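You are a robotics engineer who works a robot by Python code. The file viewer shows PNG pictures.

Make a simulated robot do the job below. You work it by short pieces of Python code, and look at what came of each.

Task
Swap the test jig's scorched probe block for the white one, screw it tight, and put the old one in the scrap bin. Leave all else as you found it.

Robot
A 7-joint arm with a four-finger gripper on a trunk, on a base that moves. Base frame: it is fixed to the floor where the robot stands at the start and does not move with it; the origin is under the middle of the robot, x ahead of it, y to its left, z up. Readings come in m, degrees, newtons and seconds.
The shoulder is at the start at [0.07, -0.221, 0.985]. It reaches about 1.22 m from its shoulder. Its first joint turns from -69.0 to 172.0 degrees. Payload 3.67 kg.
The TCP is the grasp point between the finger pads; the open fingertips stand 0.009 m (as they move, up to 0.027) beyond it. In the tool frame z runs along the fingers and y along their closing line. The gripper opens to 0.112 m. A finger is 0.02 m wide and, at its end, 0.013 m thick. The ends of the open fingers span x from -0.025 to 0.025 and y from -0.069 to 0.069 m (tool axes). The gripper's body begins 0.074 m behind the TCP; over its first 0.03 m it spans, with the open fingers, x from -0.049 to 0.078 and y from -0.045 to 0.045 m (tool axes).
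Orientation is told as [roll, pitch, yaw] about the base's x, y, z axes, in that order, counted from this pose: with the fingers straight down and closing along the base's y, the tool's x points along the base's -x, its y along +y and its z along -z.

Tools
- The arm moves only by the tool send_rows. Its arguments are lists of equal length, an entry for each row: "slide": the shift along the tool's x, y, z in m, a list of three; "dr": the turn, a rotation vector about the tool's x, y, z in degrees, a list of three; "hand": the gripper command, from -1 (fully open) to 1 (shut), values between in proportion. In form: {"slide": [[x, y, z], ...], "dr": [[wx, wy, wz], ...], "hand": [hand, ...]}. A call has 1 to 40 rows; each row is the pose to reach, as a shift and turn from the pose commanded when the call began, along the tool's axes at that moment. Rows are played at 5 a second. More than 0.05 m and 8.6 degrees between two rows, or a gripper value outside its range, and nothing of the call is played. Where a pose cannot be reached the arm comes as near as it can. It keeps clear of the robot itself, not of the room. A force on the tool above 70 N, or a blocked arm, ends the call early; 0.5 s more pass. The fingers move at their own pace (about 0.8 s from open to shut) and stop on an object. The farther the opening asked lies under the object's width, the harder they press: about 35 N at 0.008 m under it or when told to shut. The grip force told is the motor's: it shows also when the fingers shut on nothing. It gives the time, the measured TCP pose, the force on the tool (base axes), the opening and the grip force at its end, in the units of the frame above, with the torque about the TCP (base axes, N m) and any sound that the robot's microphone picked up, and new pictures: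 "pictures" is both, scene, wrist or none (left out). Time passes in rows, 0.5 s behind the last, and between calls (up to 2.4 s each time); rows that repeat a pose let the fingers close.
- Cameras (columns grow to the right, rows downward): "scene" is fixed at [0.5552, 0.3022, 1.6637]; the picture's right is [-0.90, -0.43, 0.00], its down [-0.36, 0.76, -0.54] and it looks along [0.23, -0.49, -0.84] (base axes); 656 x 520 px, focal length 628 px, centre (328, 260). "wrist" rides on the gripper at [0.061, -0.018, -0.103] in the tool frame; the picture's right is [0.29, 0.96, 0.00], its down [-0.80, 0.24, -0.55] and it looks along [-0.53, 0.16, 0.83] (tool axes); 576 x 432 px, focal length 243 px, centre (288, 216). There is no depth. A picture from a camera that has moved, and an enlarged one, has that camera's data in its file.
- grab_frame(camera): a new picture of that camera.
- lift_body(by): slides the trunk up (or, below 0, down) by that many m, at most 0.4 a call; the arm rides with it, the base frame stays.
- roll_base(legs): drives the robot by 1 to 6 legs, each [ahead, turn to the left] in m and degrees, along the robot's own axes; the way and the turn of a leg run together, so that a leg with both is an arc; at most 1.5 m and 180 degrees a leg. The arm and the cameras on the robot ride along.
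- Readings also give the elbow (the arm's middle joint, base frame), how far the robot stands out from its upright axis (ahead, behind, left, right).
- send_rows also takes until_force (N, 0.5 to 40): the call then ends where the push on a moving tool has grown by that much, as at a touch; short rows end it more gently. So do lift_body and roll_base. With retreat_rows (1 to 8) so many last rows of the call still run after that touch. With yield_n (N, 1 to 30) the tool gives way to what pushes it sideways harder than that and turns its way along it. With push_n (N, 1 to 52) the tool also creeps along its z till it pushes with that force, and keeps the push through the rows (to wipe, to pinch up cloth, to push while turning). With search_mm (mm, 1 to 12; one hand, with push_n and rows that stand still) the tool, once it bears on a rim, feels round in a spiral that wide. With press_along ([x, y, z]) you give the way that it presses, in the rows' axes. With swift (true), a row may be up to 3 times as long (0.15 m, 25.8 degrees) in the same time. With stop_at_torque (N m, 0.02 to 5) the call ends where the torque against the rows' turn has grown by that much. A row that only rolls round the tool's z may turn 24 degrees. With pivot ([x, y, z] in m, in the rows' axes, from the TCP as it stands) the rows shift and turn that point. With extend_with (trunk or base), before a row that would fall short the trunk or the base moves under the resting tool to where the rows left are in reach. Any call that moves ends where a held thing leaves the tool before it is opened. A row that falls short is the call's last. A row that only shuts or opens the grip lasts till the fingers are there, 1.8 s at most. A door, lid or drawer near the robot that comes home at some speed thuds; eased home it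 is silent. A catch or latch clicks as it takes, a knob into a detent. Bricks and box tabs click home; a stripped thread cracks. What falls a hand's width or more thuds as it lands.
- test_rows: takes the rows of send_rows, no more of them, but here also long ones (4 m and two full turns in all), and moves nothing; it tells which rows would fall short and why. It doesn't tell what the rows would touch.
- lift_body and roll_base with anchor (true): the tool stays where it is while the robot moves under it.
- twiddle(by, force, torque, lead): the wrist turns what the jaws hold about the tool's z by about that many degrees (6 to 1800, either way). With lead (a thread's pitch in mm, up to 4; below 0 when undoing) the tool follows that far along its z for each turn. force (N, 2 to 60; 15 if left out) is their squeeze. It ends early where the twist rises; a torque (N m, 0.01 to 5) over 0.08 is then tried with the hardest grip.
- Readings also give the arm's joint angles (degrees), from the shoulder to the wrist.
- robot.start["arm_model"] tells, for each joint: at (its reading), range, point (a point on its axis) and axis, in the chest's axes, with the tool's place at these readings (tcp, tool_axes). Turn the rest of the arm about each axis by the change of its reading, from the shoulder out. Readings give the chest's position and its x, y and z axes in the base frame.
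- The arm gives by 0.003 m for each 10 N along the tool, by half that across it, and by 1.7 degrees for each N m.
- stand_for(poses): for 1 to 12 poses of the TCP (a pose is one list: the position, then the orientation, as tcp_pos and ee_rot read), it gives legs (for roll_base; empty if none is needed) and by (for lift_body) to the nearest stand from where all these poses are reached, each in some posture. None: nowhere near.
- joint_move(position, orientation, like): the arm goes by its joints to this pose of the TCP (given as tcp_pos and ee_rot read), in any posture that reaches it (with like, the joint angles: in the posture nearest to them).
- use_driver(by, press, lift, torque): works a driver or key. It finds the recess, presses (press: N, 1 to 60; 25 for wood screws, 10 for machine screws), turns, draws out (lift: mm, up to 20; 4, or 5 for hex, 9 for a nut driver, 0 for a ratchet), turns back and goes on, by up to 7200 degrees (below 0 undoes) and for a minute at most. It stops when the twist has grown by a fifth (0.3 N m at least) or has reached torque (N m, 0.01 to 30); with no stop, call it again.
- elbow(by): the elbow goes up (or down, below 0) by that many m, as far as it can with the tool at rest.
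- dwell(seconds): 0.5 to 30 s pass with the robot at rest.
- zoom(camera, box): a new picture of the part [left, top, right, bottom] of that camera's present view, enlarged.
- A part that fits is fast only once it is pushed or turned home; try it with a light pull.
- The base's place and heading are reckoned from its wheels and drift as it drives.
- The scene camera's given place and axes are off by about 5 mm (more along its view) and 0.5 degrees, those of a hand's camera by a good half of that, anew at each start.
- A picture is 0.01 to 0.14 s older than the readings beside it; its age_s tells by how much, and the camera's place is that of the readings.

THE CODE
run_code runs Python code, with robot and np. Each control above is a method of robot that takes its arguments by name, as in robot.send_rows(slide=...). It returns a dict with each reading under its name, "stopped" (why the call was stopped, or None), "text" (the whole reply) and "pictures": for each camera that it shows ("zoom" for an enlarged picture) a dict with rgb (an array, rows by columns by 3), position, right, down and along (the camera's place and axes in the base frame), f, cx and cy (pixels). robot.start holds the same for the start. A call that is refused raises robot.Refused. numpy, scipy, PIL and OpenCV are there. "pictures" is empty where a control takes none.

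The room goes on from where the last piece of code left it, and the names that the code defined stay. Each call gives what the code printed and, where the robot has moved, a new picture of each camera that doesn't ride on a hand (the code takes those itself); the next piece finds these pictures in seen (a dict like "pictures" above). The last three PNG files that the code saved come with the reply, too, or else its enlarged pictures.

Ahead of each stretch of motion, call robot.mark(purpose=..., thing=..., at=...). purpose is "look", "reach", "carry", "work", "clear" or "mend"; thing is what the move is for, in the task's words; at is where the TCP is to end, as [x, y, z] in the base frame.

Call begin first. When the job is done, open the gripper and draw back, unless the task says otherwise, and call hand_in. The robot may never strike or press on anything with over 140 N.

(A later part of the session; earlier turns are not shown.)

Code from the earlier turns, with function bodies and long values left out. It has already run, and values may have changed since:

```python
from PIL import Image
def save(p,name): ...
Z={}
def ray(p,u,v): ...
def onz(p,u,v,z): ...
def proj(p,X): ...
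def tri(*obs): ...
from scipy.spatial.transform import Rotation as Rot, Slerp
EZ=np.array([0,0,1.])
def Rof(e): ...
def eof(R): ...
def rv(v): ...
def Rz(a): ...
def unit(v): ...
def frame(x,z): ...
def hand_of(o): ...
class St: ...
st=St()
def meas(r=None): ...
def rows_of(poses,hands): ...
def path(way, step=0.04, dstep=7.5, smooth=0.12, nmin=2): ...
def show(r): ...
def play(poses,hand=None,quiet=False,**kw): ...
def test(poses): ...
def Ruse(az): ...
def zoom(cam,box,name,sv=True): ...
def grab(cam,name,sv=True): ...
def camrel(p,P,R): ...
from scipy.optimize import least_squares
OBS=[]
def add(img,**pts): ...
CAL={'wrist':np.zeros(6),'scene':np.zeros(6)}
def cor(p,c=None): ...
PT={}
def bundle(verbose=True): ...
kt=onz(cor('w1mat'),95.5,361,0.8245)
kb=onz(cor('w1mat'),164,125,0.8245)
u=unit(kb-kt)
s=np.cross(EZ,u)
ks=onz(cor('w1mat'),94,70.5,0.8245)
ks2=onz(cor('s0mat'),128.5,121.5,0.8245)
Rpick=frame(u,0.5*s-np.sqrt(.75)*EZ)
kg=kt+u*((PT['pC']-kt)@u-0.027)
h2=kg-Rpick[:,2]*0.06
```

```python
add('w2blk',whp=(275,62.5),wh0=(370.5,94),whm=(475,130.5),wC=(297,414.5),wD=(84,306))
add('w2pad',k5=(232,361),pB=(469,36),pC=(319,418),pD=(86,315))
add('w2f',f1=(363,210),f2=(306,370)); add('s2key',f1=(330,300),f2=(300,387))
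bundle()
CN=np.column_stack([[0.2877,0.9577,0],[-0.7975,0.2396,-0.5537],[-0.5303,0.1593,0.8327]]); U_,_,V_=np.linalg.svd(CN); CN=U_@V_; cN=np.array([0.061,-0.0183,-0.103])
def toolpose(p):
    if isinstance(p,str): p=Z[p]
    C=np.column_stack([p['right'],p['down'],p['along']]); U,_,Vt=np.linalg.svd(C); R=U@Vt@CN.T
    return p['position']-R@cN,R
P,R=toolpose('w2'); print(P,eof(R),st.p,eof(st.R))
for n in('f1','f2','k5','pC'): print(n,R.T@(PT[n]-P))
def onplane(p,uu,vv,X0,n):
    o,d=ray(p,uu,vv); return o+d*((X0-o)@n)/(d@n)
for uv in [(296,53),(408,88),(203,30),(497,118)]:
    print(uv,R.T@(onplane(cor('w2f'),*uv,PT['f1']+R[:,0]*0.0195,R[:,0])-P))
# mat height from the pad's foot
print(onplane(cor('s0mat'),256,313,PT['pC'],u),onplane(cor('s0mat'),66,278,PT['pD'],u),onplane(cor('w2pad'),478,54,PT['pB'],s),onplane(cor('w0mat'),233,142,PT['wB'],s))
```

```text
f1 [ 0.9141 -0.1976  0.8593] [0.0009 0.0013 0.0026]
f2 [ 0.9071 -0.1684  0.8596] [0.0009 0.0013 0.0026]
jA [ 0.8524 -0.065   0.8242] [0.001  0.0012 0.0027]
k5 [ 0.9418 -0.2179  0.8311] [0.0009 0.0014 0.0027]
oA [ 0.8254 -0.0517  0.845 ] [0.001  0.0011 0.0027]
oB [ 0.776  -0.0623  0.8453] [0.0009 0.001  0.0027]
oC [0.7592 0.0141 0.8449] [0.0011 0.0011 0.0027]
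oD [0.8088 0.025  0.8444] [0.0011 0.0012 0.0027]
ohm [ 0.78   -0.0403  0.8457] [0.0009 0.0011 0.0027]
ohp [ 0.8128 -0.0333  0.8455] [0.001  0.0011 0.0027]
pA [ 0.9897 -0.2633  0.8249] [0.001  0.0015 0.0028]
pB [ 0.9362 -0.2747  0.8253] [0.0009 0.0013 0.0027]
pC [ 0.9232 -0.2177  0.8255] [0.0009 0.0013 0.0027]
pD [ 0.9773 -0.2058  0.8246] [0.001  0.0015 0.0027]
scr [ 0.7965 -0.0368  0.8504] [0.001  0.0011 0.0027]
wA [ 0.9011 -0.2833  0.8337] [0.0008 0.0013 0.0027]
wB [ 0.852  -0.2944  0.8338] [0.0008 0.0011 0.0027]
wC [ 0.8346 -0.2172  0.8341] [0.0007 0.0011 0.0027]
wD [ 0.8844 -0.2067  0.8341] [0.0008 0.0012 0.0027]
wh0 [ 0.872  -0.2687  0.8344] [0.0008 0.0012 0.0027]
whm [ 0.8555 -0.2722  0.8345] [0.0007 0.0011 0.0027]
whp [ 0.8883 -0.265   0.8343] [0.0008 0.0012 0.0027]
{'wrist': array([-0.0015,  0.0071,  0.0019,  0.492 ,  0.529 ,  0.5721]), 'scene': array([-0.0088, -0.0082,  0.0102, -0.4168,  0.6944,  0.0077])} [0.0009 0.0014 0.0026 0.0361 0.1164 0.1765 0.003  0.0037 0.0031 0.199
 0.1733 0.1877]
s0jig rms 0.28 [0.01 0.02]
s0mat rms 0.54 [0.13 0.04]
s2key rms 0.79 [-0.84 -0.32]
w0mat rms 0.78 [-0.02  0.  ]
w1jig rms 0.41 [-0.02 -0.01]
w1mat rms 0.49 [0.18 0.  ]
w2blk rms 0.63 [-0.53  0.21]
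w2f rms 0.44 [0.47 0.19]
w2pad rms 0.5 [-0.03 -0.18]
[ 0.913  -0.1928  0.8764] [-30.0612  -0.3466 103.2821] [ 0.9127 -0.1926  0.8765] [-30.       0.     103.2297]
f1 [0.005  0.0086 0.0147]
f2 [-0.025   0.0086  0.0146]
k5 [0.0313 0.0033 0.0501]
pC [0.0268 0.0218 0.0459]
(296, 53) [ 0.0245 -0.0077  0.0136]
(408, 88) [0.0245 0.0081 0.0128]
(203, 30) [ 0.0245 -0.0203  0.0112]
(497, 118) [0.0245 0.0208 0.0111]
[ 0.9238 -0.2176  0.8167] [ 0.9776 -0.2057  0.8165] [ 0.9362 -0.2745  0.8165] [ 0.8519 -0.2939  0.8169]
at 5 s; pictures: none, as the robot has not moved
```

```python
P0,R0_=toolpose('w0fl'); print(P0,eof(R0_))
for nm,uv,x in [('w0fl',(394,52),.0245),('w0fl',(390,198),.005),('w0fl',(384,374),-.025),('w0fr',(212,30),.0245),('w0fr',(145,134),.005),('w0fr',(60,263),-.025)]:
    print(nm,R0_.T@(onplane(cor(nm),*uv,P0+R0_[:,0]*x,R0_[:,0])-P0))
for uv in [(205,428),(277,448),(313,460),(385,482)]:
    print('s',R0_.T@(onplane(cor('s0grip'),*uv,P0+R0_[:,1]*0.067,R0_[:,1])-P0))
P1,R1=toolpose('w1')
for uv in [(100,333),(356,468),(140,207),(497,404),(322,129),(538,250)]:
    print('s1',R1.T@(onplane(cor('s1grip'),*uv,P1-R1[:,0]*0.025,R1[:,0])-P1))
for uv in [(243,357),(300,387),(271,261),(414,335),(333,149),(530,250),(333,401),(348,392)]:
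    print('s2',R.T@(onplane(cor('s2key'),*uv,P-R[:,0]*0.025,R[:,0])-P))
```

```text
[ 0.5247 -0.5146  1.0685] [0.0819 0.0158 0.0409]
w0fl [ 0.0245 -0.0547 -0.0024]
w0fl [ 0.005  -0.0547 -0.0017]
w0fl [-0.025  -0.0549 -0.0011]
w0fr [ 0.0245  0.0534 -0.0055]
w0fr [ 0.005   0.0549 -0.0034]
w0fr [-0.025   0.0558 -0.0016]
s [-0.0222  0.067   0.0031]
s [-0.0023  0.067   0.0026]
s [0.0078 0.067  0.003 ]
s [0.0275 0.067  0.0031]
s1 [-0.025  -0.0352  0.0102]
s1 [-0.025   0.0349  0.01  ]
s1 [-0.025  -0.0473 -0.036 ]
s1 [-0.025   0.0479 -0.0354]
s1 [-0.025  -0.0277 -0.0867]
s1 [-0.025   0.0274 -0.087 ]
s2 [-0.025  -0.0089  0.0139]
s2 [-0.025   0.0087  0.0146]
s2 [-0.025  -0.0209 -0.0317]
s2 [-0.025   0.0214 -0.0311]
s2 [-0.025  -0.0281 -0.0858]
s2 [-0.025   0.0273 -0.0865]
s2 [-0.025   0.0183  0.0136]
s2 [-0.025   0.0196  0.0065]
at 5 s; pictures: none, as the robot has not moved
```

```python
import re
def view(i): return re.match(r'[sw](\d+)',i).group(1)
TOBS=[] # image, tool-frame point (z relative to tip offset unknown), uv
def ztip(o): return 0.027-0.055+np.sqrt(0.055**2-(o/2-0.0145)**2)
for nm,uv,x,y in [('w0fl',(394,50),.025,-.056),('w0fl',(390,199),.005,-.056),('w0fl',(387,259),-.005,-.056),('w0fl',(384,375),-.025,-.056),('w0fr',(213,27),.025,.056),('w0fr',(144,134),.005,.056),('w0fr',(112,181),-.005,.056),('w0fr',(59,263),-.025,.056)]:
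    TOBS.append((nm,np.array([x,y,ztip(.112)]),np.array(uv,float),3))
for nm,uv,x,y in [('w2f',(363,210),.005,.0085),('w2f',(306,370),-.025,.0085),('w2f',(409,85),.025,.0085),('w2f',(297,50),.025,-.0085),('w2f',(342,266),-.005,.0085),('s2key',(243,357),-.025,-.0085),('s2key',(300,387),-.025,.0085),('s2key',(330,300),.005,.0085)]:
    TOBS.append((nm,np.array([x,y,ztip(.016)]),np.array(uv,float),2))
for nm,uv,x,y in [('s1grip',(100,333),-.025,-.035),('s1grip',(356,468),-.025,.035)]:
    TOBS.append((nm,np.array([x,y,ztip(.0696)]),np.array(uv,float),2))
for uv,x in [((205,428),-.025),((277,448),-.005),((313,460),.005),((385,482),.025)]:
    TOBS.append(('s0grip',np.array([x,0.066,ztip(.112)-0.001]),np.array(uv,float),4))
OBS[:]=[o for o in OBS if o[1] not in('f1','f2')]
VP={'0':toolpose('w0fl'),'1':toolpose('w1'),'2':toolpose('w2')}; VN={}
CAL={'wrist':np.r_[CAL['wrist'][:6],0],'scene':np.r_[CAL['scene'][:6],0]}
def tp(v,n=None):
    P,R=VP[v]; n=VN.get(v,np.zeros(6)) if n is None else n
    return P+n[:3],rv(n[3:])@R
def cor(i,c=None,n=None):
    p=Z[i]; c=CAL[p['cam']] if c is None else c
    if p['cam']=='wrist':
        if view(i) not in VP: VP[view(i)]=toolpose(i)
        P,R=tp(view(i),n); C=R@CN; pos=P+R@cN
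    else:
        C=np.column_stack([p['right'],p['down'],p['along']]); U,_,Vt=np.linalg.svd(C); C=U@Vt; pos=p['position']
    C2=C@rv(c[3:6]); return dict(position=pos+C@c[:3],right=C2[:,0],down=C2[:,1],along=C2[:,2],f=p['f']*(1+c[6]),cx=p['cx'],cy=p['cy'])
def bundle(verbose=True,sp=0.0005,sr=0.1,sz=0.002,sf=0.01):
    names=sorted({k for _,k,_ in OBS if sum(1 for _,k2,_ in OBS if k2==k)>1})
    X0=[tri(*[(cor(i),*uv) for i,k,uv in OBS if k==n])[0] for n in names]
    ob=[o for o in OBS if o[1] in names]; imgs={o[0] for o in ob}|{o[0] for o in TOBS}
    vs=sorted({view(i) for i in imgs if i[0]=='w'}|{view(o[0]) for o in TOBS}); k0=15+6*len(vs)
    def res(x):
        c={'wrist':x[:7],'scene':x[7:14]}; N=dict(zip(vs,x[15:k0].reshape(-1,6))); X=x[k0:].reshape(-1,3)
        q={i:cor(i,c[Z[i]['cam']],N.get(view(i))) for i in imgs}; T={v:tp(v,N[v]) for v in vs}
        out=[(proj(q[i],X[names.index(k)])-uv)/0.7 for i,k,uv in ob]
        for i,t,uv,sg in TOBS:
            P,R=T[view(i)]; out.append((proj(q[i],P+R@(t+[0,0,x[14]]))-uv)/sg)
        return np.concatenate(out+[x[:7]/[.003,.003,.01,.3,.3,.3,sf],x[7:14]/[.005,.005,.02,.5,.5,.5,sf],[x[14]/sz],(x[15:k0].reshape(-1,6)/([sp]*3+[sr]*3)).ravel()])
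    sol=least_squares(res,np.concatenate([CAL['wrist'],CAL['scene'],[0],np.zeros(6*len(vs)),np.ravel(X0)]),x_scale='jac')
    x=sol.x; CAL['wrist'],CAL['scene']=x[:7],x[7:14]; sd=np.sqrt(np.diag(np.linalg.inv(sol.jac.T@sol.jac)))
    VN.update(zip(vs,x[15:k0].reshape(-1,6)))
    for j,n in enumerate(names):
        PT[n]=x[k0+3*j:k0+3+3*j]
        if verbose: print(n,PT[n],sd[k0+3*j:k0+3+3*j])
    print('cost',2*sol.cost,CAL,sd[:14],'dz',x[14],sd[14]); print({v:VN[v] for v in vs})
    e=sol.fun[:2*len(ob)].reshape(-1,2)*0.7
    print([(i,np.sqrt((e[[o[0]==i for o in ob]]**2).mean()).round(2)) for i in sorted({o[0] for o in ob})])
bundle(False,sz=0.02); bundle()
```

```text
cost 99.30263723307777 {'wrist': array([-0.0007,  0.0006,  0.0076, -0.0495,  0.1176,  0.0589, -0.0002]), 'scene': array([-0.0058, -0.0013,  0.0073, -0.2901,  0.2887, -0.3911, -0.0023])} [0.0003 0.0014 0.0021 0.0958 0.1148 0.1129 0.003  0.0023 0.0024 0.0075
 0.1466 0.1399 0.099  0.0082] dz -0.001078039580019776 0.0024031436528303813
{'0': array([ 0.    ,  0.    , -0.0003, -0.0877, -0.0461, -0.0667]), '1': array([-0.0007, -0.001 ,  0.0005, -0.0713,  0.0751,  0.1102]), '2': array([ 0.0006,  0.0009, -0.0003,  0.0334,  0.0203, -0.0533])}
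[('s0jig', np.float64(0.2)), ('s0mat', np.float64(0.5)), ('w0mat', np.float64(0.63)), ('w1jig', np.float64(0.31)), ('w1mat', np.float64(0.42)), ('w2blk', np.float64(0.42)), ('w2pad', np.float64(0.46))]
jA [ 0.856  -0.0611  0.8147] [0.0009 0.0007 0.0016]
k5 [ 0.9486 -0.2157  0.8212] [0.0009 0.0005 0.0016]
oA [ 0.8284 -0.0479  0.8357] [0.0009 0.0007 0.0015]
oB [ 0.7784 -0.0591  0.8357] [0.0008 0.0007 0.0016]
oC [0.7605 0.0184 0.836 ] [0.0009 0.0008 0.0016]
oD [0.8107 0.03   0.8357] [0.0009 0.0008 0.0016]
ohm [ 0.7822 -0.0367  0.8363] [0.0008 0.0007 0.0016]
ohp [ 0.8154 -0.0292  0.8363] [0.0009 0.0007 0.0015]
pA [ 0.9973 -0.261   0.8153] [0.001  0.0005 0.0017]
pB [ 0.9432 -0.2732  0.8156] [0.0009 0.0005 0.0017]
pC [ 0.9297 -0.2156  0.8155] [0.0009 0.0005 0.0016]
pD [ 0.9845 -0.203   0.8149] [0.001  0.0005 0.0016]
scr [ 0.7989 -0.033   0.8412] [0.0008 0.0007 0.0015]
wA [ 0.9076 -0.2823  0.8239] [0.0009 0.0005 0.0017]
wB [ 0.8579 -0.2941  0.8239] [0.0008 0.0004 0.0017]
wC [ 0.8397 -0.2159  0.8237] [0.0008 0.0005 0.0016]
wD [ 0.8902 -0.2049  0.8239] [0.0008 0.0005 0.0016]
wh0 [ 0.8781 -0.2678  0.8244] [0.0008 0.0004 0.0017]
whm [ 0.8614 -0.2715  0.8243] [0.0008 0.0004 0.0017]
whp [ 0.8946 -0.264   0.8244] [0.0008 0.0004 0.0016]
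cost 99.42141763979943 {'wrist': array([-0.0007,  0.0002,  0.0081, -0.0532,  0.1108,  0.065 , -0.0005]), 'scene': array([-0.0059, -0.0011,  0.0072, -0.3011,  0.2789, -0.3766, -0.002 ])} [0.0003 0.0009 0.0014 0.0952 0.1131 0.1115 0.0029 0.0023 0.0023 0.0075
 0.1429 0.1369 0.0893 0.0081] dz -0.0004450978888847087 0.0015422259276456193
{'0': array([ 0.    ,  0.0001, -0.0002, -0.0833, -0.0504, -0.0693]), '1': array([-0.0007, -0.001 ,  0.0006, -0.0699,  0.0738,  0.1078]), '2': array([ 0.0006,  0.0009, -0.0003,  0.0319,  0.0195, -0.0544])}
[('s0jig', np.float64(0.2)), ('s0mat', np.float64(0.49)), ('w0mat', np.float64(0.64)), ('w1jig', np.float64(0.31)), ('w1mat', np.float64(0.42)), ('w2blk', np.float64(0.42)), ('w2pad', np.float64(0.46))]
at 5 s; pictures: none, as the robot has not moved
```

```python
zk=0.8183
print(onplane(cor('s0mat'),256,313,PT['pC'],u),onplane(cor('s0mat'),66,278,PT['pD'],u),onplane(cor('w2pad'),478,54,PT['pB'],s),onplane(cor('w0mat'),233,142,PT['wB'],s))
kt=onz(cor('w2f'),297,215,zk); print(kt,onz(cor('w1mat'),95.5,361,zk), onz(cor('s0mat'),147,399,zk))
kb=onz(cor('w2pad'),311,150,zk); print(kb,onz(cor('w1mat'),164,125,zk),onz(cor('s0mat'),231,167,zk))
u=unit(kb-kt); s=np.cross(EZ,u); print(u,'overhang',(PT['pC']-kt)@u,(PT['pD']-kt)@u,'k5',(PT['k5']-kt)@u,(PT['k5']-kt)@s)
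for i,uv in (('w1mat',(94,70.5)),('s0mat',(128.5,121.5)),('w2pad',(163,26))):
    ks=onz(cor(i),*uv,zk); print('short',(ks-kt)@u,(ks-kt)@s)
th=np.radians(25); Rpick=frame(u,np.sin(th)*s-np.cos(th)*EZ)
kg=kt+u*((PT['pC']-kt)@u-0.027)
print(kg, tp('2')[0]-st.p)
```

```text
[ 0.9302 -0.2155  0.8065] [ 0.9847 -0.203   0.8065] [ 0.9431 -0.273   0.8068] [ 0.8578 -0.2934  0.8067]
[ 0.9379 -0.1693  0.8183] [ 0.9378 -0.17    0.8183] [ 0.9379 -0.1699  0.8183]
[ 0.9559 -0.25    0.8183] [ 0.9572 -0.2514  0.8183] [ 0.9564 -0.2505  0.8183]
[ 0.218  -0.9759  0.    ] overhang 0.04337204759857514 0.04301157847976302 k5 0.0475571550919762 0.00032433833903398087
short 0.0921933761715742 0.03344981027927734
short 0.09255487751498069 0.03382041722564934
short 0.09234896638790399 0.03376600380465947
[ 0.9415 -0.1853  0.8183] [ 0.001   0.0007 -0.0004]
at 5 s; pictures: none, as the robot has not moved
```

```python
u=unit([0.225,-0.974,0]); s=np.cross(EZ,u); kt=np.array([0.9379,-0.1697,zk])
Rpick=frame(u,np.sin(th)*s-np.cos(th)*EZ); kg=kt+u*0.0160
r=play(path([(kg-Rpick[:,2]*0.031,Rpick)],step=0.012),hand=hand_of(0.0095))
zoom('wrist',[235,100,355,190],'w3f'); zoom('scene',[215,195,285,255],'s3key')
P,R=toolpose('w3f'); print(R.T@(P-st.p),eof(R),eof(st.R)); print(proj(cor('w3f'),PT['k5']),proj(cor('w3f'),PT['pC']))
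```

```text
{'stopped': None, 'time_s': 6.8, 'tcp_pos': [0.9279, -0.1873, 0.8456], 'ee_rot': [-25.1, 0.1, 103.0], 'ft_force': [0.4, -0.5, 0.4], 'wrist_torque': [0.01, 0.0, 0.01], 'opening': 0.0099, 'grip_force': 0.0, 'joint angles': [136.4, 3.5, 5.4, 88.3, -2.6, -23.9, -100.6], "joints allow a turn about the tool's z of": [150.0, -110.0], 'robot x, y, heading': [0.0022, -0.0004, -0.0], 'chest position': [0.0002, 0.0008, 0.9863]}
[-0.0004  0.0006  0.0002] [-24.9949   0.2346 102.9123] [-25.      -0.     103.0075]
[329.4782 112.6489] [489.3461 213.7824]
at 7 s; pictures: scene, w3f.png, s3key.png
```

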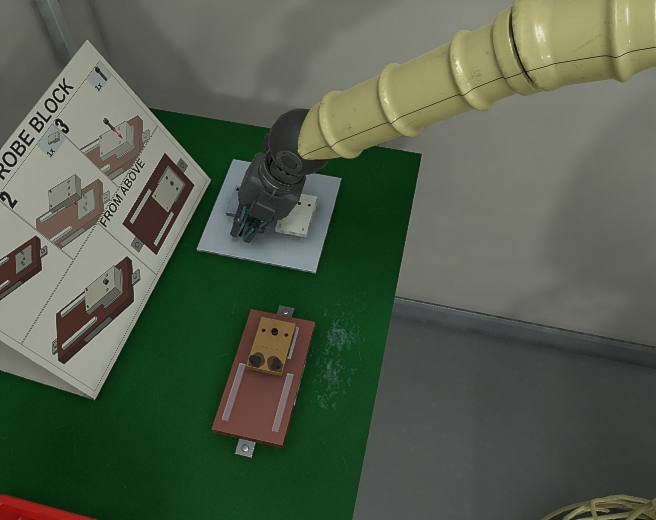

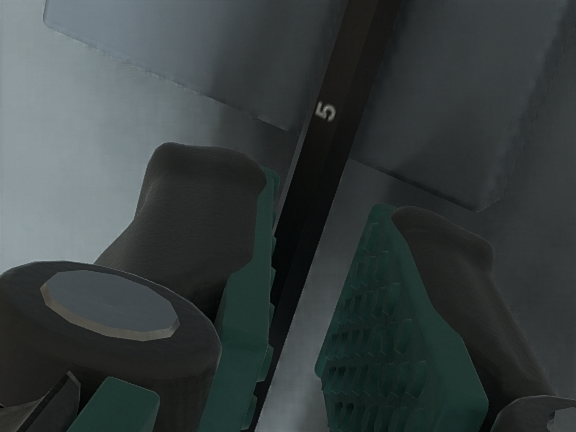

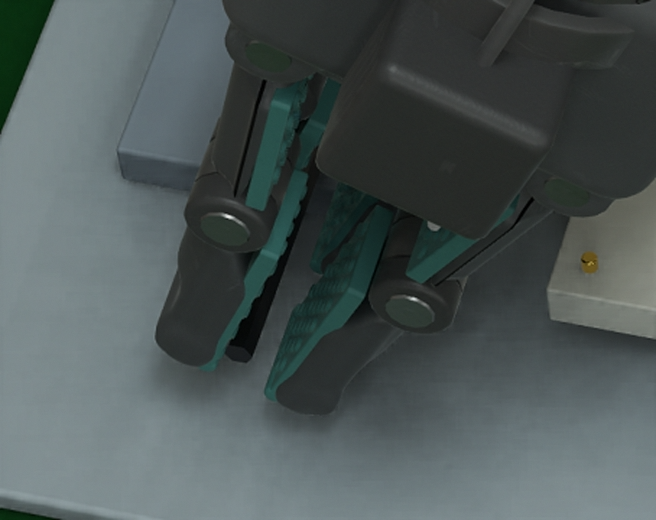

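```python
add('w3f',k5=(325.5,111))
y=Rpick[:,1]; z=Rpick[:,2]
pp=[(kg-y*0.0012-z*d,Rpick) for d in (0.028,0.025,0.023,0.0215,0.0205,0.0197,0.019)]
r=play(pp,until_force=3)
zoom('wrist',[235,100,355,190],'w4f'); zoom('scene',[215,195,285,255],'s4key')
P,R=toolpose('w4f'); print(R.T@(kg-P))
```

```text
{'stopped': None, 'time_s': 8.7, 'tcp_pos': [0.9348, -0.1859, 0.8364], 'ee_rot': [-25.1, 0.1, 103.0], 'ft_force': [0.2, 0.2, 0.0], 'wrist_torque': [-0.03, 0.02, 0.0], 'opening': 0.0099, 'grip_force': 0.1, 'joint angles': [135.1, 3.4, 5.5, 87.1, -2.8, -23.8, -100.5], "joints allow a turn about the tool's z of": [150.0, -110.0], 'robot x, y, heading': [0.0022, -0.0004, -0.0], 'chest position': [0.0001, 0.0008, 0.9863]}
[-0.0004  0.002   0.0185]
at 9 s; pictures: scene, w4f.png, s4key.png
```

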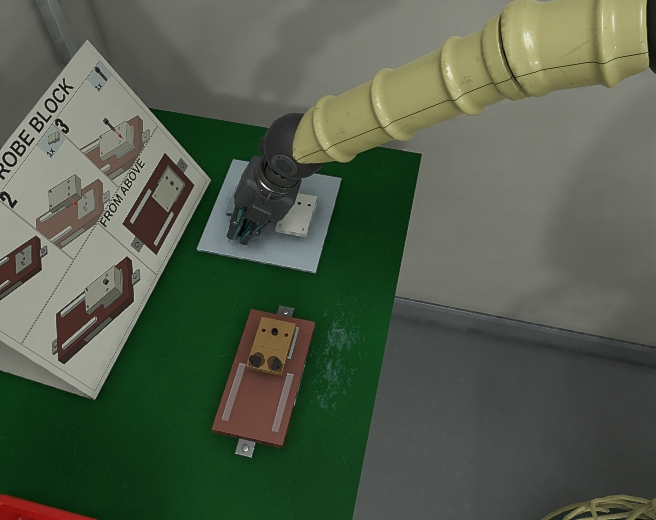

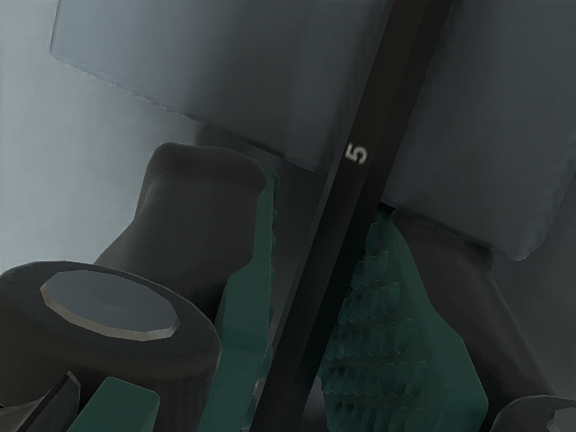

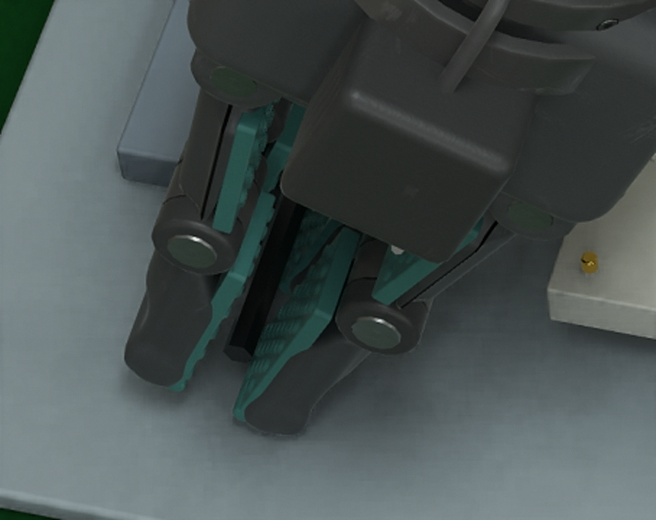

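```python
add('w4f',k5=(356,153))
for nm,uv,x,yy in [('s3key',(209,371),-.025,-.005),('s3key',(264,397),-.025,.005),('s4key',(179,391),-.025,-.005),('s4key',(233,417),-.025,.005)]:
    TOBS.append((nm,np.array([x,yy,ztip(.01)]),np.array(uv,float),2))
cor('w4f');cor('w3f')
bundle(False)
P,R=tp('4'); print(PT['k5'],R.T@(PT['k5']-[0,0,.0026]-P), R.T@(onz(cor('s4key'),239,352,PT['k5'][2]-.0026)-P))
print('lowest finger pt',(P+R@[0,0.005+0.0085,0.0261-0.004])[2]-0.004,(P+R@[0,0.005+0.013,0.0261])[2],'mat',PT['pC'][2]-0.009)
```

```text
cost 113.57699769393744 {'wrist': array([-0.0006,  0.0001,  0.0084, -0.0446,  0.081 ,  0.0552, -0.0012]), 'scene': array([-0.0056, -0.0012,  0.0073, -0.3115,  0.2438, -0.3617, -0.0026])} [0.0003 0.0009 0.0013 0.0891 0.1049 0.1076 0.0028 0.0022 0.0023 0.0074
 0.1314 0.1268 0.0818 0.008 ] dz -0.00020074786893625773 0.001468329546134984
{'0': array([ 0.0001,  0.0001, -0.0002, -0.0797, -0.0595, -0.078 ]), '1': array([-0.0006, -0.001 ,  0.0005, -0.0718,  0.0651,  0.1137]), '2': array([ 0.0009,  0.0009, -0.0003,  0.0243,  0.0104, -0.0495]), '3': array([-0.0001, -0.0001, -0.0001,  0.0016,  0.0031, -0.0113]), '4': array([-0.0003,  0.0001,  0.0001,  0.0014,  0.0031, -0.0014])}
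[('s0jig', np.float64(0.2)), ('s0mat', np.float64(0.5)), ('w0mat', np.float64(0.63)), ('w1jig', np.float64(0.3)), ('w1mat', np.float64(0.42)), ('w2blk', np.float64(0.42)), ('w2pad', np.float64(0.46)), ('w3f', np.float64(0.05)), ('w4f', np.float64(0.05))]
[ 0.949  -0.2156  0.8208] [0.0311 0.0014 0.0192] [-0.0158  0.0016  0.0189]
lowest finger pt 0.8063429764771944 0.8048160114381147 mat 0.806112183401659
at 9 s; pictures: none, as the robot has not moved
```

```python
import cv2
def ortho(i,C,half=0.008,n=480,ex=(1,0,0),ey=(0,1,0),gam=0.5,lo=None,hi=None):
    q=cor(i); a=np.linspace(-half,half,n); X=np.array(C)+a[None,:,None]*np.array(ex)+a[::-1][:,None,None]*np.array(ey)
    w=X-q['position']; d=w@q['along']; U=q['cx']+q['f']*(w@q['right'])/d; V=q['cy']+q['f']*(w@q['down'])/d
    im=cv2.remap(np.asarray(Z[i]['rgb']).astype(np.float32),U.astype(np.float32),V.astype(np.float32),cv2.INTER_CUBIC)
    lo=0 if lo is None else lo; hi=255 if hi is None else hi
    return (255*np.clip((im-lo)/(hi-lo),0,1)**gam).astype(np.uint8)
def sv(name,*ims): Image.fromarray(np.hstack(ims)).save(name+'.png')
sv('hex',ortho('s0screw',PT['scr'],lo=5,hi=70,gam=.8),ortho('w1jig',PT['scr'],lo=5,hi=80,gam=.8))
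pg=st.p+y*0.0014
r=play([(pg,Rpick)]*3,hand=[1,1,1])
zoom('wrist',[235,0,435,190],'w5f')
KEYHOME=(pg.copy(),Rpick.copy())
```

```text
{'stopped': None, 'time_s': 9.4, 'tcp_pos': [0.934, -0.1866, 0.8359], 'ee_rot': [-25.1, 0.3, 102.9], 'ft_force': [0.6, 0.1, 0.0], 'mean force': [-0.16, 0.09, 1.37], 'wrist_torque': [-0.05, -0.03, 0.01], 'opening': 0.0049, 'grip_force': 33.4, 'joint angles': [135.3, 3.3, 5.5, 87.4, -2.8, -23.5, -100.4], "joints allow a turn about the tool's z of": [150.0, -110.0], 'robot x, y, heading': [0.0022, -0.0004, -0.0], 'chest position': [0.0001, 0.0009, 0.9863]}
at 9 s; pictures: scene, hex.png, w5f.png
```

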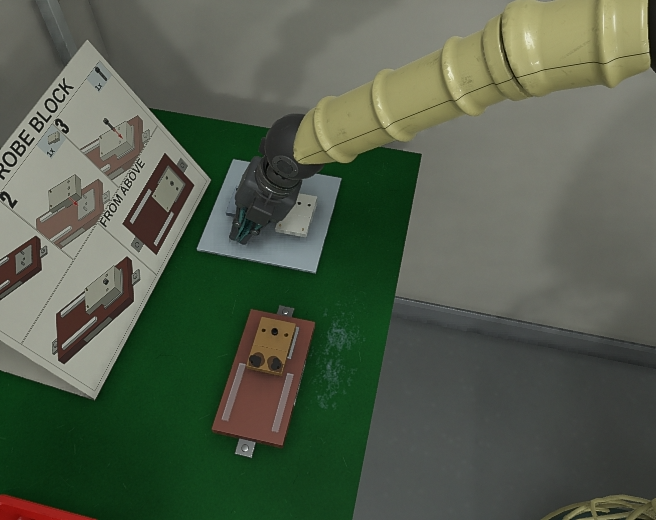

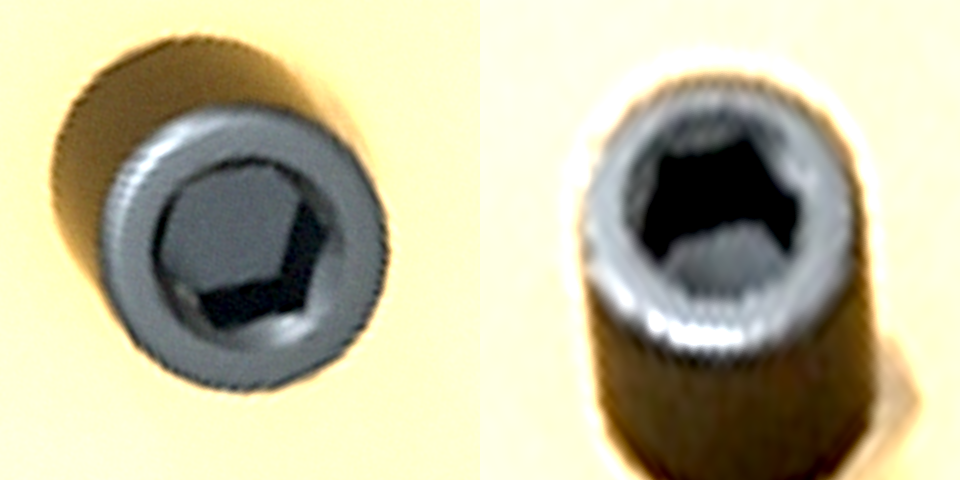

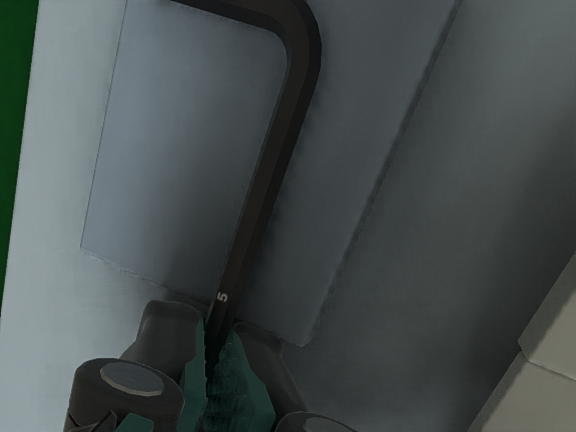

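```python
def Ruse(az,th=28):
    x=np.array([np.cos(np.radians(az)),np.sin(np.radians(az)),0]); sh=np.cross(EZ,x); t=np.radians(th)
    return frame(x,-np.cos(t)*sh-np.sin(t)*EZ)
def tipT(th): t=np.radians(th); return np.array([0.0763,-0.0337*np.cos(t),0.019+0.0337*np.sin(t)])
Ru=Ruse(133,28); pu=PT['scr']+[0,0,0.02]-Ru@tipT(28)
sl=Slerp([0,1],Rot.from_matrix([Rpick,Ru])); print(Rot.from_matrix(Rpick.T@Ru).as_rotvec(degrees=True),pu)
way=[(st.p+[0,0,0.05],Rpick),(st.p*0.7+pu*0.3+[0,0,0.085],sl(0.3).as_matrix()),(st.p*0.15+pu*0.85+[0,0,0.05],sl(0.85).as_matrix()),(pu,Ru)]
pp=path(way,step=0.025,smooth=0.05)
print(len(pp)); print(np.array([p+R@tipT(28) for p,R in pp])); test(pp)
```

```text
[-28.7174 -49.4164 147.6899] [ 0.839  -0.1     0.9035]
25
[[ 0.9913 -0.2521  0.8286]
 [ 0.991  -0.2518  0.8493]
 [ 0.9868 -0.2513  0.8641]
 [ 0.976  -0.2507  0.8678]
 [ 0.9639 -0.2481  0.8689]
 [ 0.9515 -0.2443  0.8704]
 [ 0.9388 -0.2392  0.8722]
 [ 0.9261 -0.2328  0.8744]
 [ 0.9133 -0.2252  0.8754]
 [ 0.9007 -0.2164  0.8737]
 [ 0.8884 -0.2065  0.8701]
 [ 0.8766 -0.1956  0.8669]
 [ 0.8652 -0.1838  0.8647]
 [ 0.8545 -0.1713  0.8633]
 [ 0.8446 -0.1581  0.8629]
 [ 0.8356 -0.1445  0.8635]
 [ 0.8274 -0.1305  0.865 ]
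 [ 0.8202 -0.1164  0.8674]
 [ 0.8141 -0.1023  0.8707]
 [ 0.809  -0.0883  0.8748]
 [ 0.805  -0.0747  0.8767]
 [ 0.8021 -0.0615  0.8744]
 [ 0.8002 -0.049   0.8686]
 [ 0.7994 -0.0384  0.8636]
 [ 0.7992 -0.0328  0.8609]]
every row is in reach
at 9 s; pictures: scene
```

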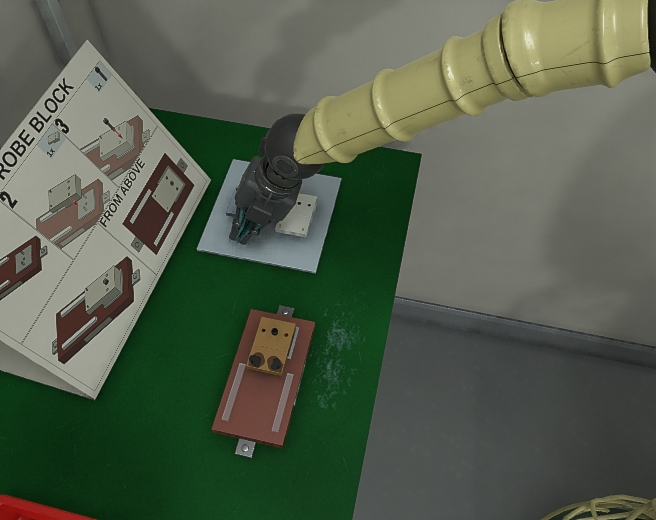

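```python
robot.mark(purpose='carry',thing='hex key to the screw',at=pu.tolist())
r=play(pp)
grab('wrist','w6'); zoom('wrist',[200,0,440,180],'w6k'); zoom('scene',[235,285,305,355],'s6k')
```

```text
STOPPED stopped in row 25: the arm was blocked; the commanded pose is now the measured one
{'stopped': 'stopped in row 25: the arm was blocked; the commanded pose is now the measured one', 'time_s': 16.0, 'tcp_pos': [0.8396, -0.1008, 0.9056], 'ee_rot': [61.2, -1.0, -45.4], 'ft_force': [0.7, -0.5, -0.3], 'wrist_torque': [0.0, 0.01, -0.01], 'opening': 0.0049, 'grip_force': 33.3, 'joint angles': [123.9, 45.7, 48.9, 110.7, 60.1, 11.1, -40.0], "joints allow a turn about the tool's z of": [240.0, -300.0], 'the forearm leant on something, up to 48 N': '', 'robot x, y, heading': [0.0022, -0.0004, -0.0], 'chest position': [0.0011, 0.0001, 0.9843], 'stops so far': 1, 'stopped in row 25': 'the arm was blocked; the commanded pose is now the measured one'}
at 16 s; pictures: scene, w6.png, w6k.png, s6k.png
```

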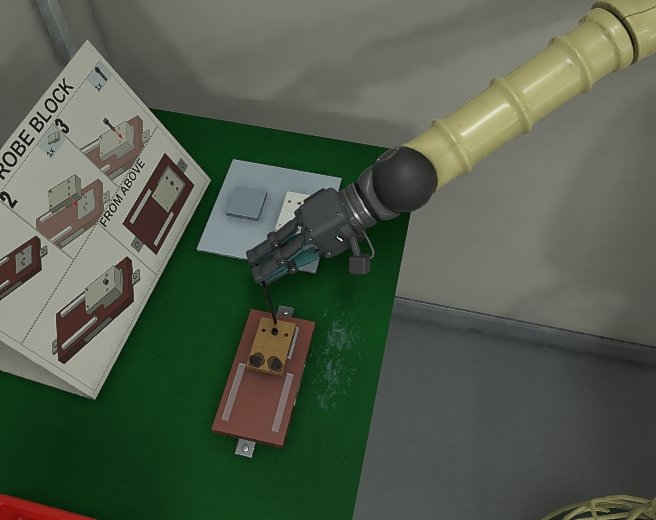

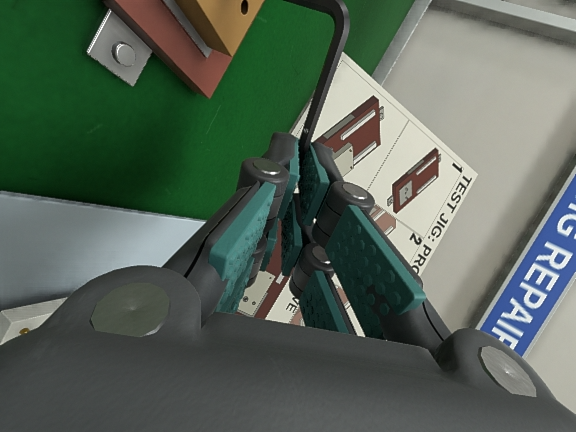

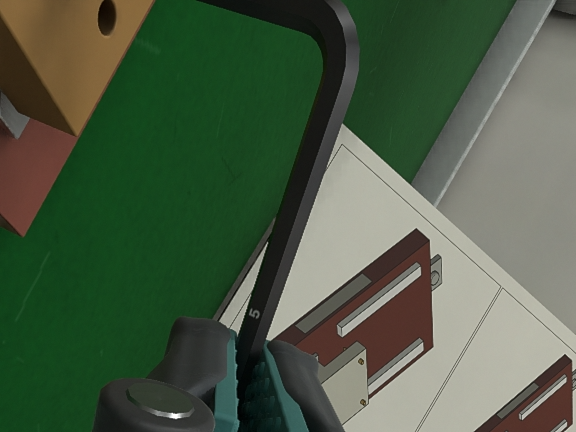

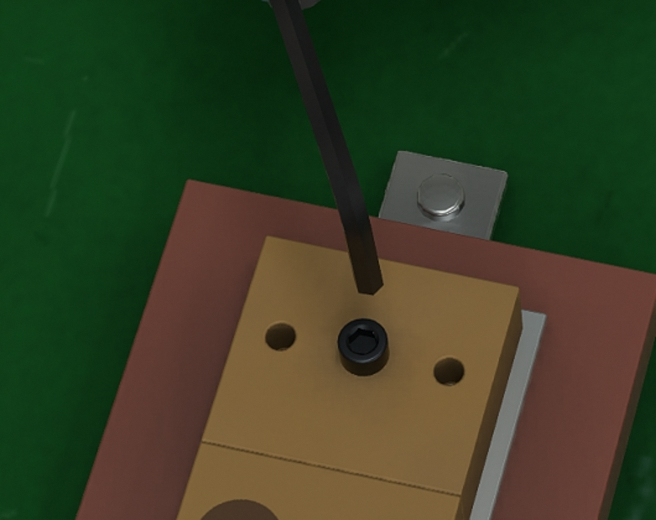

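```python
print(r['text'])
AM=robot.start['arm_model']
def fk(q,chest=None):
    chest=np.array(st.last['chest position']) if chest is None else chest
    Rr=np.eye(3); t=np.zeros(3); pts=[];axs=[]
    for i in range(7):
        p=np.array(AM['point'][i]); a=unit(AM['axis'][i]); pts.append(Rr@p+t+chest); axs.append(Rr@a)
        Ri=rv(a*(q[i]-AM['at'][i])); t=t+Rr@(p-Ri@p); Rr=Rr@Ri
    return Rr@np.array(AM['tcp'])+t+chest, Rr@np.array(AM['tool_axes']).T, np.array(pts),np.array(axs)
P,R,pts,_=fk(r['joint angles']); print(P,eof(R),pts)
zoom('scene',[390,270,656,380],'s6wall'); zoom('scene',[480,0,656,140],'s6elb')
print(onz(cor('s6wall'),0,0,0))
```

```text
time_s: 16.0
tcp_pos: [0.8396, -0.1008, 0.9056]
ee_rot: [61.2, -1.0, -45.4]
ft_force: [0.7, -0.5, -0.3]
wrist_torque: [0.0, 0.01, -0.01]
opening: 0.0049
grip_force: 33.3
joint angles: [123.9, 45.7, 48.9, 110.7, 60.1, 11.1, -40.0]
elbow: [0.4002, -0.5723, 1.1758]
joints allow a turn about the tool's z of: [240.0, -300.0]
the forearm leant on something, up to 48 N
trunk travel left (down, up): [-0.432, 0.408]
robot x, y, heading: [0.0022, -0.0004, -0.0]
stands out: [0.878, 0.28, 0.3, 0.672]
chest position: [0.0011, 0.0001, 0.9843]
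chest axes: [[1.0, -0.0002, -0.0003], [0.0002, 1.0, 0.0009], [0.0003, -0.0009, 1.0]]
stops so far: 1
stopped in row 25: the arm was blocked; the commanded pose is now the measured one
[ 0.8398 -0.0992  0.9057] [ 61.2189  -1.1013 -45.4552] [[ 0.071  -0.1357  0.9844]
 [ 0.071  -0.221   0.9845]
 [ 0.1614 -0.3326  1.0453]
 [ 0.4023 -0.5738  1.1782]
 [ 0.5181 -0.4771  1.132 ]
 [ 0.6999 -0.2339  1.0123]
 [ 0.7347 -0.2005  0.9858]]
[ 0.8918 -0.8974  0.    ]
at 16 s; pictures: s6wall.png, s6elb.png
```

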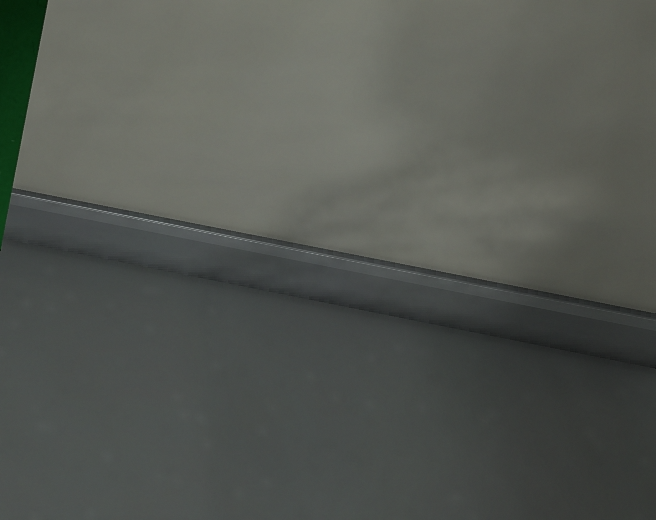

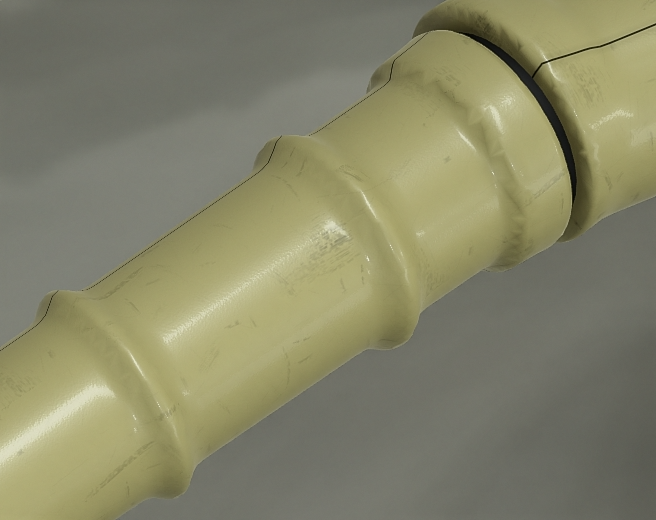

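```python
a=onz(cor('s6wall'),10,243,0); b=onz(cor('s6wall'),650,368,0); wn=np.cross(EZ,unit(a-b)); print(a,b,wn,(np.array(r['elbow'])-a)@wn)
print(onz(cor('w0tab'),38,60,0))
WALL=(a,wn)
lim=np.array(AM['range'])
def ik(P,R,q0,ez=None,ey=None,w=1e-4):
    def f(q):
        p,Rq,pts,_=fk(q); o=[p-P,Rot.from_matrix(Rq@R.T).as_rotvec()*0.3,w*np.radians(q-q0)*10]
        if ez is not None: o.append([0.1*(pts[3][2]-ez)])
        if ey is not None: o.append([0.1*(pts[3][1]-ey)])
        return np.concatenate(o)
    sol=least_squares(f,np.clip(q0,lim[:,0]+.01,lim[:,1]-.01),bounds=(lim[:,0],lim[:,1])); return sol.x,np.linalg.norm(sol.fun[:6])
q=np.array(r['joint angles'])
for ez in (1.18,1.22,1.26,1.3,1.34,1.38,1.42):
    q,e=ik(P,R,q,ez=ez); print(ez,q.round(0),fk(q)[2][3],round(e,4))
```

```text
[ 0.7429 -0.5661  0.    ] [ 0.016  -0.7349  0.    ] [-0.2261  0.9741  0.    ] 0.07146077761918469
[ 1.2738 -0.4476  0.    ]
1.18 [124.  46.  49. 111.  60.  11. -39.] [ 0.4022 -0.5728  1.18  ] 0.0
1.22 [129.  42.  41. 111.  39.   7. -15.] [ 0.401  -0.5497  1.2185] 0.0
1.26 [133.  38.  34. 111. -14.   5.  41.] [ 0.3999 -0.5223  1.2541] 0.0001
1.3 [138.  31.  26. 111. -58.  10.  91.] [ 0.3989 -0.4772  1.2984] 0.0
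1.34 [141.  23.  18. 111. -69.  19. 108.] [ 0.3984 -0.417   1.3396] 0.0
1.38 [144.  11.   7. 111. -70.  32. 119.] [ 0.3988 -0.3126  1.3793] 0.0
1.42 [145.   1.  -1. 111. -69.  42. 125.] [ 0.3999 -0.2291  1.3888] 0.0002
at 16 s; pictures: none, as the robot has not moved
```

```python
def predict(poses,q0=None):
    q=np.array(st.last['joint angles'] if q0 is None else q0,float); out=[]
    for P,R in poses:
        for it in range(30):
            p,Rq,pts,ax=fk(q); e=np.r_[P-p,Rot.from_matrix(R@Rq.T).as_rotvec()]
            if np.linalg.norm(e)<1e-5: break
            J=np.vstack([np.cross(ax,p-pts).T,ax.T]); dq=J.T@np.linalg.solve(J@J.T+1e-4*np.eye(6),e*0.5)
            q=np.clip(q+np.degrees(dq),lim[:,0],lim[:,1])
        out.append((q.copy(),(fk(q)[2][3]-WALL[0])@WALL[1],np.linalg.norm(e)))
    print('pred end q',out[-1][0].round(0),'min wall',round(min(o[1] for o in out),3),'max err',round(max(o[2] for o in out),4)); return out
predict(pp,[135.3,3.3,5.5,87.4,-2.8,-23.5,-100.4])
def show(r):
    print({k:r[k] for k in r if k not in('text','pictures','chest axes','stands out','trunk travel left (down, up)','robot x, y, heading','chest position')},'wall',round((np.array(r['elbow'])-WALL[0])@WALL[1],3))
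robot.mark(purpose='mend',thing='elbow away from the wall',at=st.p.tolist())
r=robot.elbow(by=0.19); st.last=r; show(r)
zoom('wrist',[80,0,380,225],'w7k'); zoom('scene',[235,285,305,355],'s7k')
```

```text
pred end q [119.  48.  55. 111.  59.  15. -40.] min wall 0.054 max err 0.0
{'stopped': None, 'time_s': 18.9, 'tcp_pos': [0.838, -0.0992, 0.9051], 'ee_rot': [61.2, -1.0, -45.4], 'ft_force': [0.1, 0.6, 0.0], 'wrist_torque': [0.0, -0.01, -0.01], 'opening': 0.0049, 'grip_force': 32.6, 'joint angles': [136.7, 33.2, 28.3, 110.6, -51.3, 8.3, 82.7], 'elbow': [0.3996, -0.4942, 1.2864], 'out of reach, approached as far as the arm can': 'row 1', 'stops so far': 1} wall 0.148
at 19 s; pictures: scene, w7k.png, s7k.png
```

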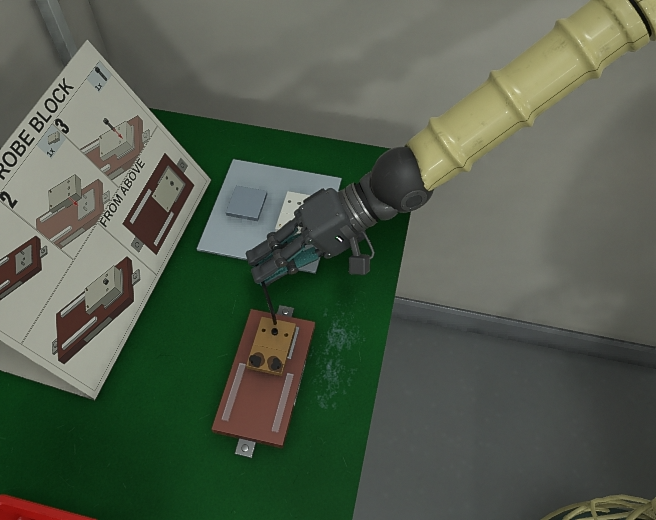

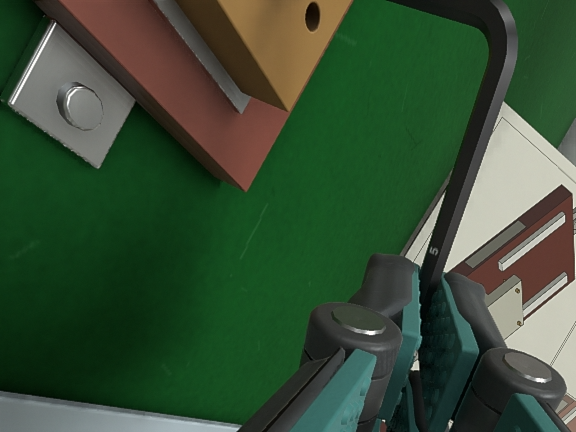

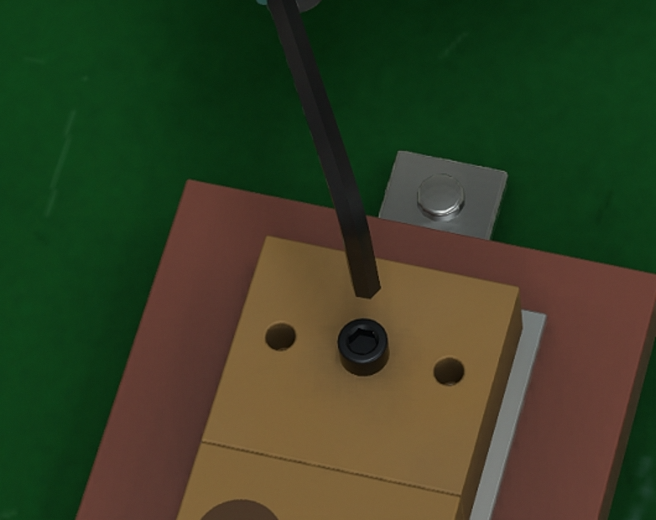

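```python
add('w7k',oA=(289,112),ohp=(312,16),jA=(246,191.5)); add('w6k',oA=(77,136),ohp=(107,18),jA=(23,236.5))
cor('w7k');cor('w6k'); bundle(False); print(PT['scr'],PT['ohp'],PT['ohm'])
def keyedges(xs,zk_,th,L=0.0337,rb=0.0075,yk=0):
    t=np.radians(th); d=np.array([0,-np.cos(t),np.sin(t)]); ex=np.array([1.,0,0]); n=np.cross(ex,d); c=np.array([xs,yk,zk_])
    cl=[(c-ex*0.0923,d)]+[(c-ex*rb+d*rb+rb*(np.sin(a)*ex-np.cos(a)*d),-np.sin(a)*ex+np.cos(a)*d) for a in np.linspace(0,np.pi/2,7)]+[(c+d*L,-ex)]
    E=[np.array([p+0.002887*(np.cos(k*np.pi/3)*m+np.sin(k*np.pi/3)*n) for p,m in cl]) for k in range(6)]
    return E+[np.array([e[-1] for e in E]+[E[0][-1]])]
def circle(C,r_,n=40): return np.array([np.array(C)+r_*np.array([np.cos(a),np.sin(a),0]) for a in np.linspace(0,2*np.pi,n)])
def overlay(i,lines,box=None,k=2,gam=0.6):
    im=np.asarray(Z[i]['rgb']).astype(np.float32); box=box or (0,0,im.shape[1],im.shape[0]); im=im[box[1]:box[3],box[0]:box[2]]
    im=(255*(np.clip(cv2.resize(im,None,fx=k,fy=k,interpolation=cv2.INTER_CUBIC),0,255)/255)**gam).astype(np.uint8); q=cor(i)
    for L in lines:
        uv=(np.array([proj(q,X) for X in L])-box[:2]+0.5)*k-0.5
        cv2.polylines(im,[(uv*16).astype(np.int32)],False,(255,40,40),1,cv2.LINE_AA,4)
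    return im
P,R=tp('7'); E=[P+e@R.T for e in keyedges(0.0763,0.019,28)]
zoom('wrist',[260,0,380,90],'w7b',False)
sv('o1',overlay('w7b',E,k=1)); sv('o2',overlay('s7k',E+[circle(PT['scr'],0.005)],(260,120,480,400),3))
print(P+R@tipT(28)-PT['scr'])
```

```text
cost 125.42219210085513 {'wrist': array([-0.0006,  0.0007,  0.0075, -0.0365,  0.0481,  0.0401, -0.0006]), 'scene': array([-0.0054, -0.0014,  0.0074, -0.2949,  0.2465, -0.3647, -0.0031])} [0.0003 0.0005 0.0008 0.0863 0.1008 0.1003 0.0026 0.002  0.0022 0.0073
 0.13   0.1184 0.0758 0.0079] dz -0.0011597915773245825 0.0008237268118058661
{'0': array([-0.    ,  0.0001, -0.0003, -0.0673, -0.0638, -0.0602]), '1': array([-0.0005, -0.001 ,  0.0005, -0.0883,  0.0609,  0.1196]), '2': array([ 0.001 ,  0.0009, -0.0003,  0.0273,  0.0074, -0.0463]), '3': array([-0.    , -0.0001, -0.0001,  0.0016,  0.0015, -0.0108]), '4': array([-0.0003,  0.0001,  0.0002,  0.0008,  0.0019,  0.0002]), '6': array([-0.0006, -0.0002, -0.0003, -0.0239,  0.0324,  0.0193]), '7': array([ 0.0003,  0.0001,  0.0002,  0.0317,  0.006 , -0.0364])}
[('s0jig', np.float64(0.17)), ('s0mat', np.float64(0.5)), ('w0mat', np.float64(0.63)), ('w1jig', np.float64(0.5)), ('w1mat', np.float64(0.42)), ('w2blk', np.float64(0.42)), ('w2pad', np.float64(0.46)), ('w3f', np.float64(0.04)), ('w4f', np.float64(0.05)), ('w6k', np.float64(0.28)), ('w7k', np.float64(0.45))]
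[ 0.799  -0.033   0.8417] [ 0.8155 -0.0294  0.8364] [ 0.7823 -0.0368  0.8368]
[-0.001  -0.0015  0.0201]
at 19 s; pictures: o1.png, o2.png
```

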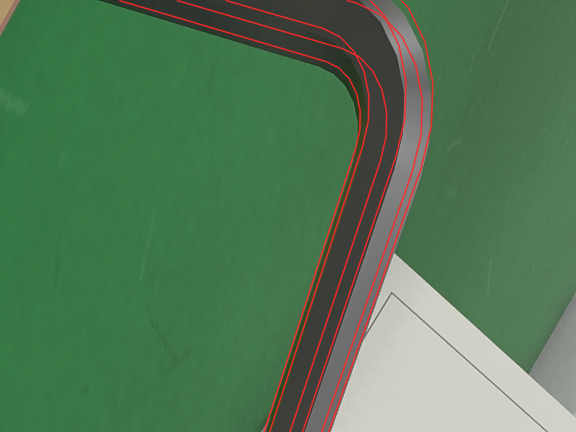

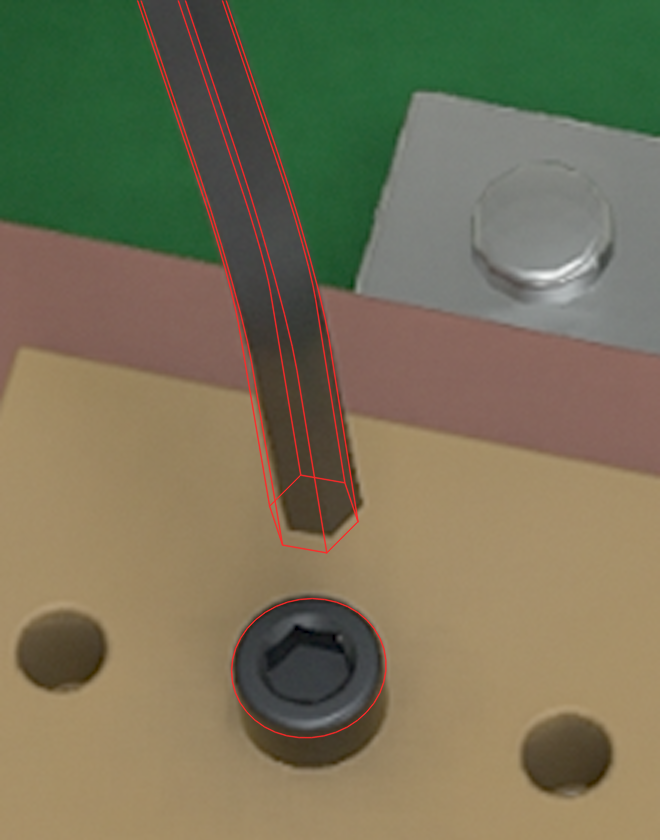

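```python
KEY=dict(xs=0.0757,zk=0.0187,th=29.5,L=0.033)
def tipT(): t=np.radians(KEY['th']); return np.array([KEY['xs'],-KEY['L']*np.cos(t),KEY['zk']+KEY['L']*np.sin(t)])
def keyE(v): P,R=tp(v); return [P+e@R.T for e in keyedges(KEY['xs'],KEY['zk'],KEY['th'],KEY['L'])]
P,R=tp('7'); st.p=P.copy(); st.R=R.copy()
Ru=Ruse(133,KEY['th']); pu=PT['scr']+[0,0,0.003]-Ru@tipT()
pp=path([(pu,Ru)],step=0.008)
o=predict(pp)
predict([(PT['scr']-Ruse(a,29.5)@tipT(),Ruse(a,29.5)) for a in range(133,195,5)],o[-1][0])
if min(x[1] for x in o)>0.115:
    robot.mark(purpose='carry',thing='hex key into the screw head',at=pu.tolist())
    r=play(pp)
    zoom('wrist',[140,0,380,180],'w8k'); zoom('scene',[235,285,305,355],'s8k',False); cor('w8k')
    sv('o2',overlay('s8k',keyE('8')+[circle(PT['scr'],0.005)],(280,220,440,400),3),overlay('s8k',[],(280,220,440,400),3))
    P,R=tp('8'); print(P+R@tipT()-PT['scr'],eof(R))
```

```text
pred end q [136.  31.  26. 111. -49.  11.  83.] min wall 0.153 max err 0.0
pred end q [ 90.  35.  91.  73. -33. -69.  14.] min wall 0.049 max err 0.0
{'stopped': None, 'time_s': 20.2, 'tcp_pos': [0.8386, -0.0996, 0.8849], 'ee_rot': [60.5, -0.2, -46.8], 'ft_force': [-0.1, 0.2, -0.8], 'wrist_torque': [0.01, 0.01, 0.0], 'opening': 0.0049, 'grip_force': 33.4, 'joint angles': [136.4, 31.1, 26.2, 111.0, -48.7, 10.8, 82.5], 'elbow': [0.4072, -0.4743, 1.2916], "joints allow a turn about the tool's z of": [230.0, -200.0], 'stops so far': 1} wall 0.165
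[-0.0007 -0.0007  0.0023] [ 60.488   -0.2147 -46.9371]
at 20 s; pictures: scene, w8k.png, o2.png
```

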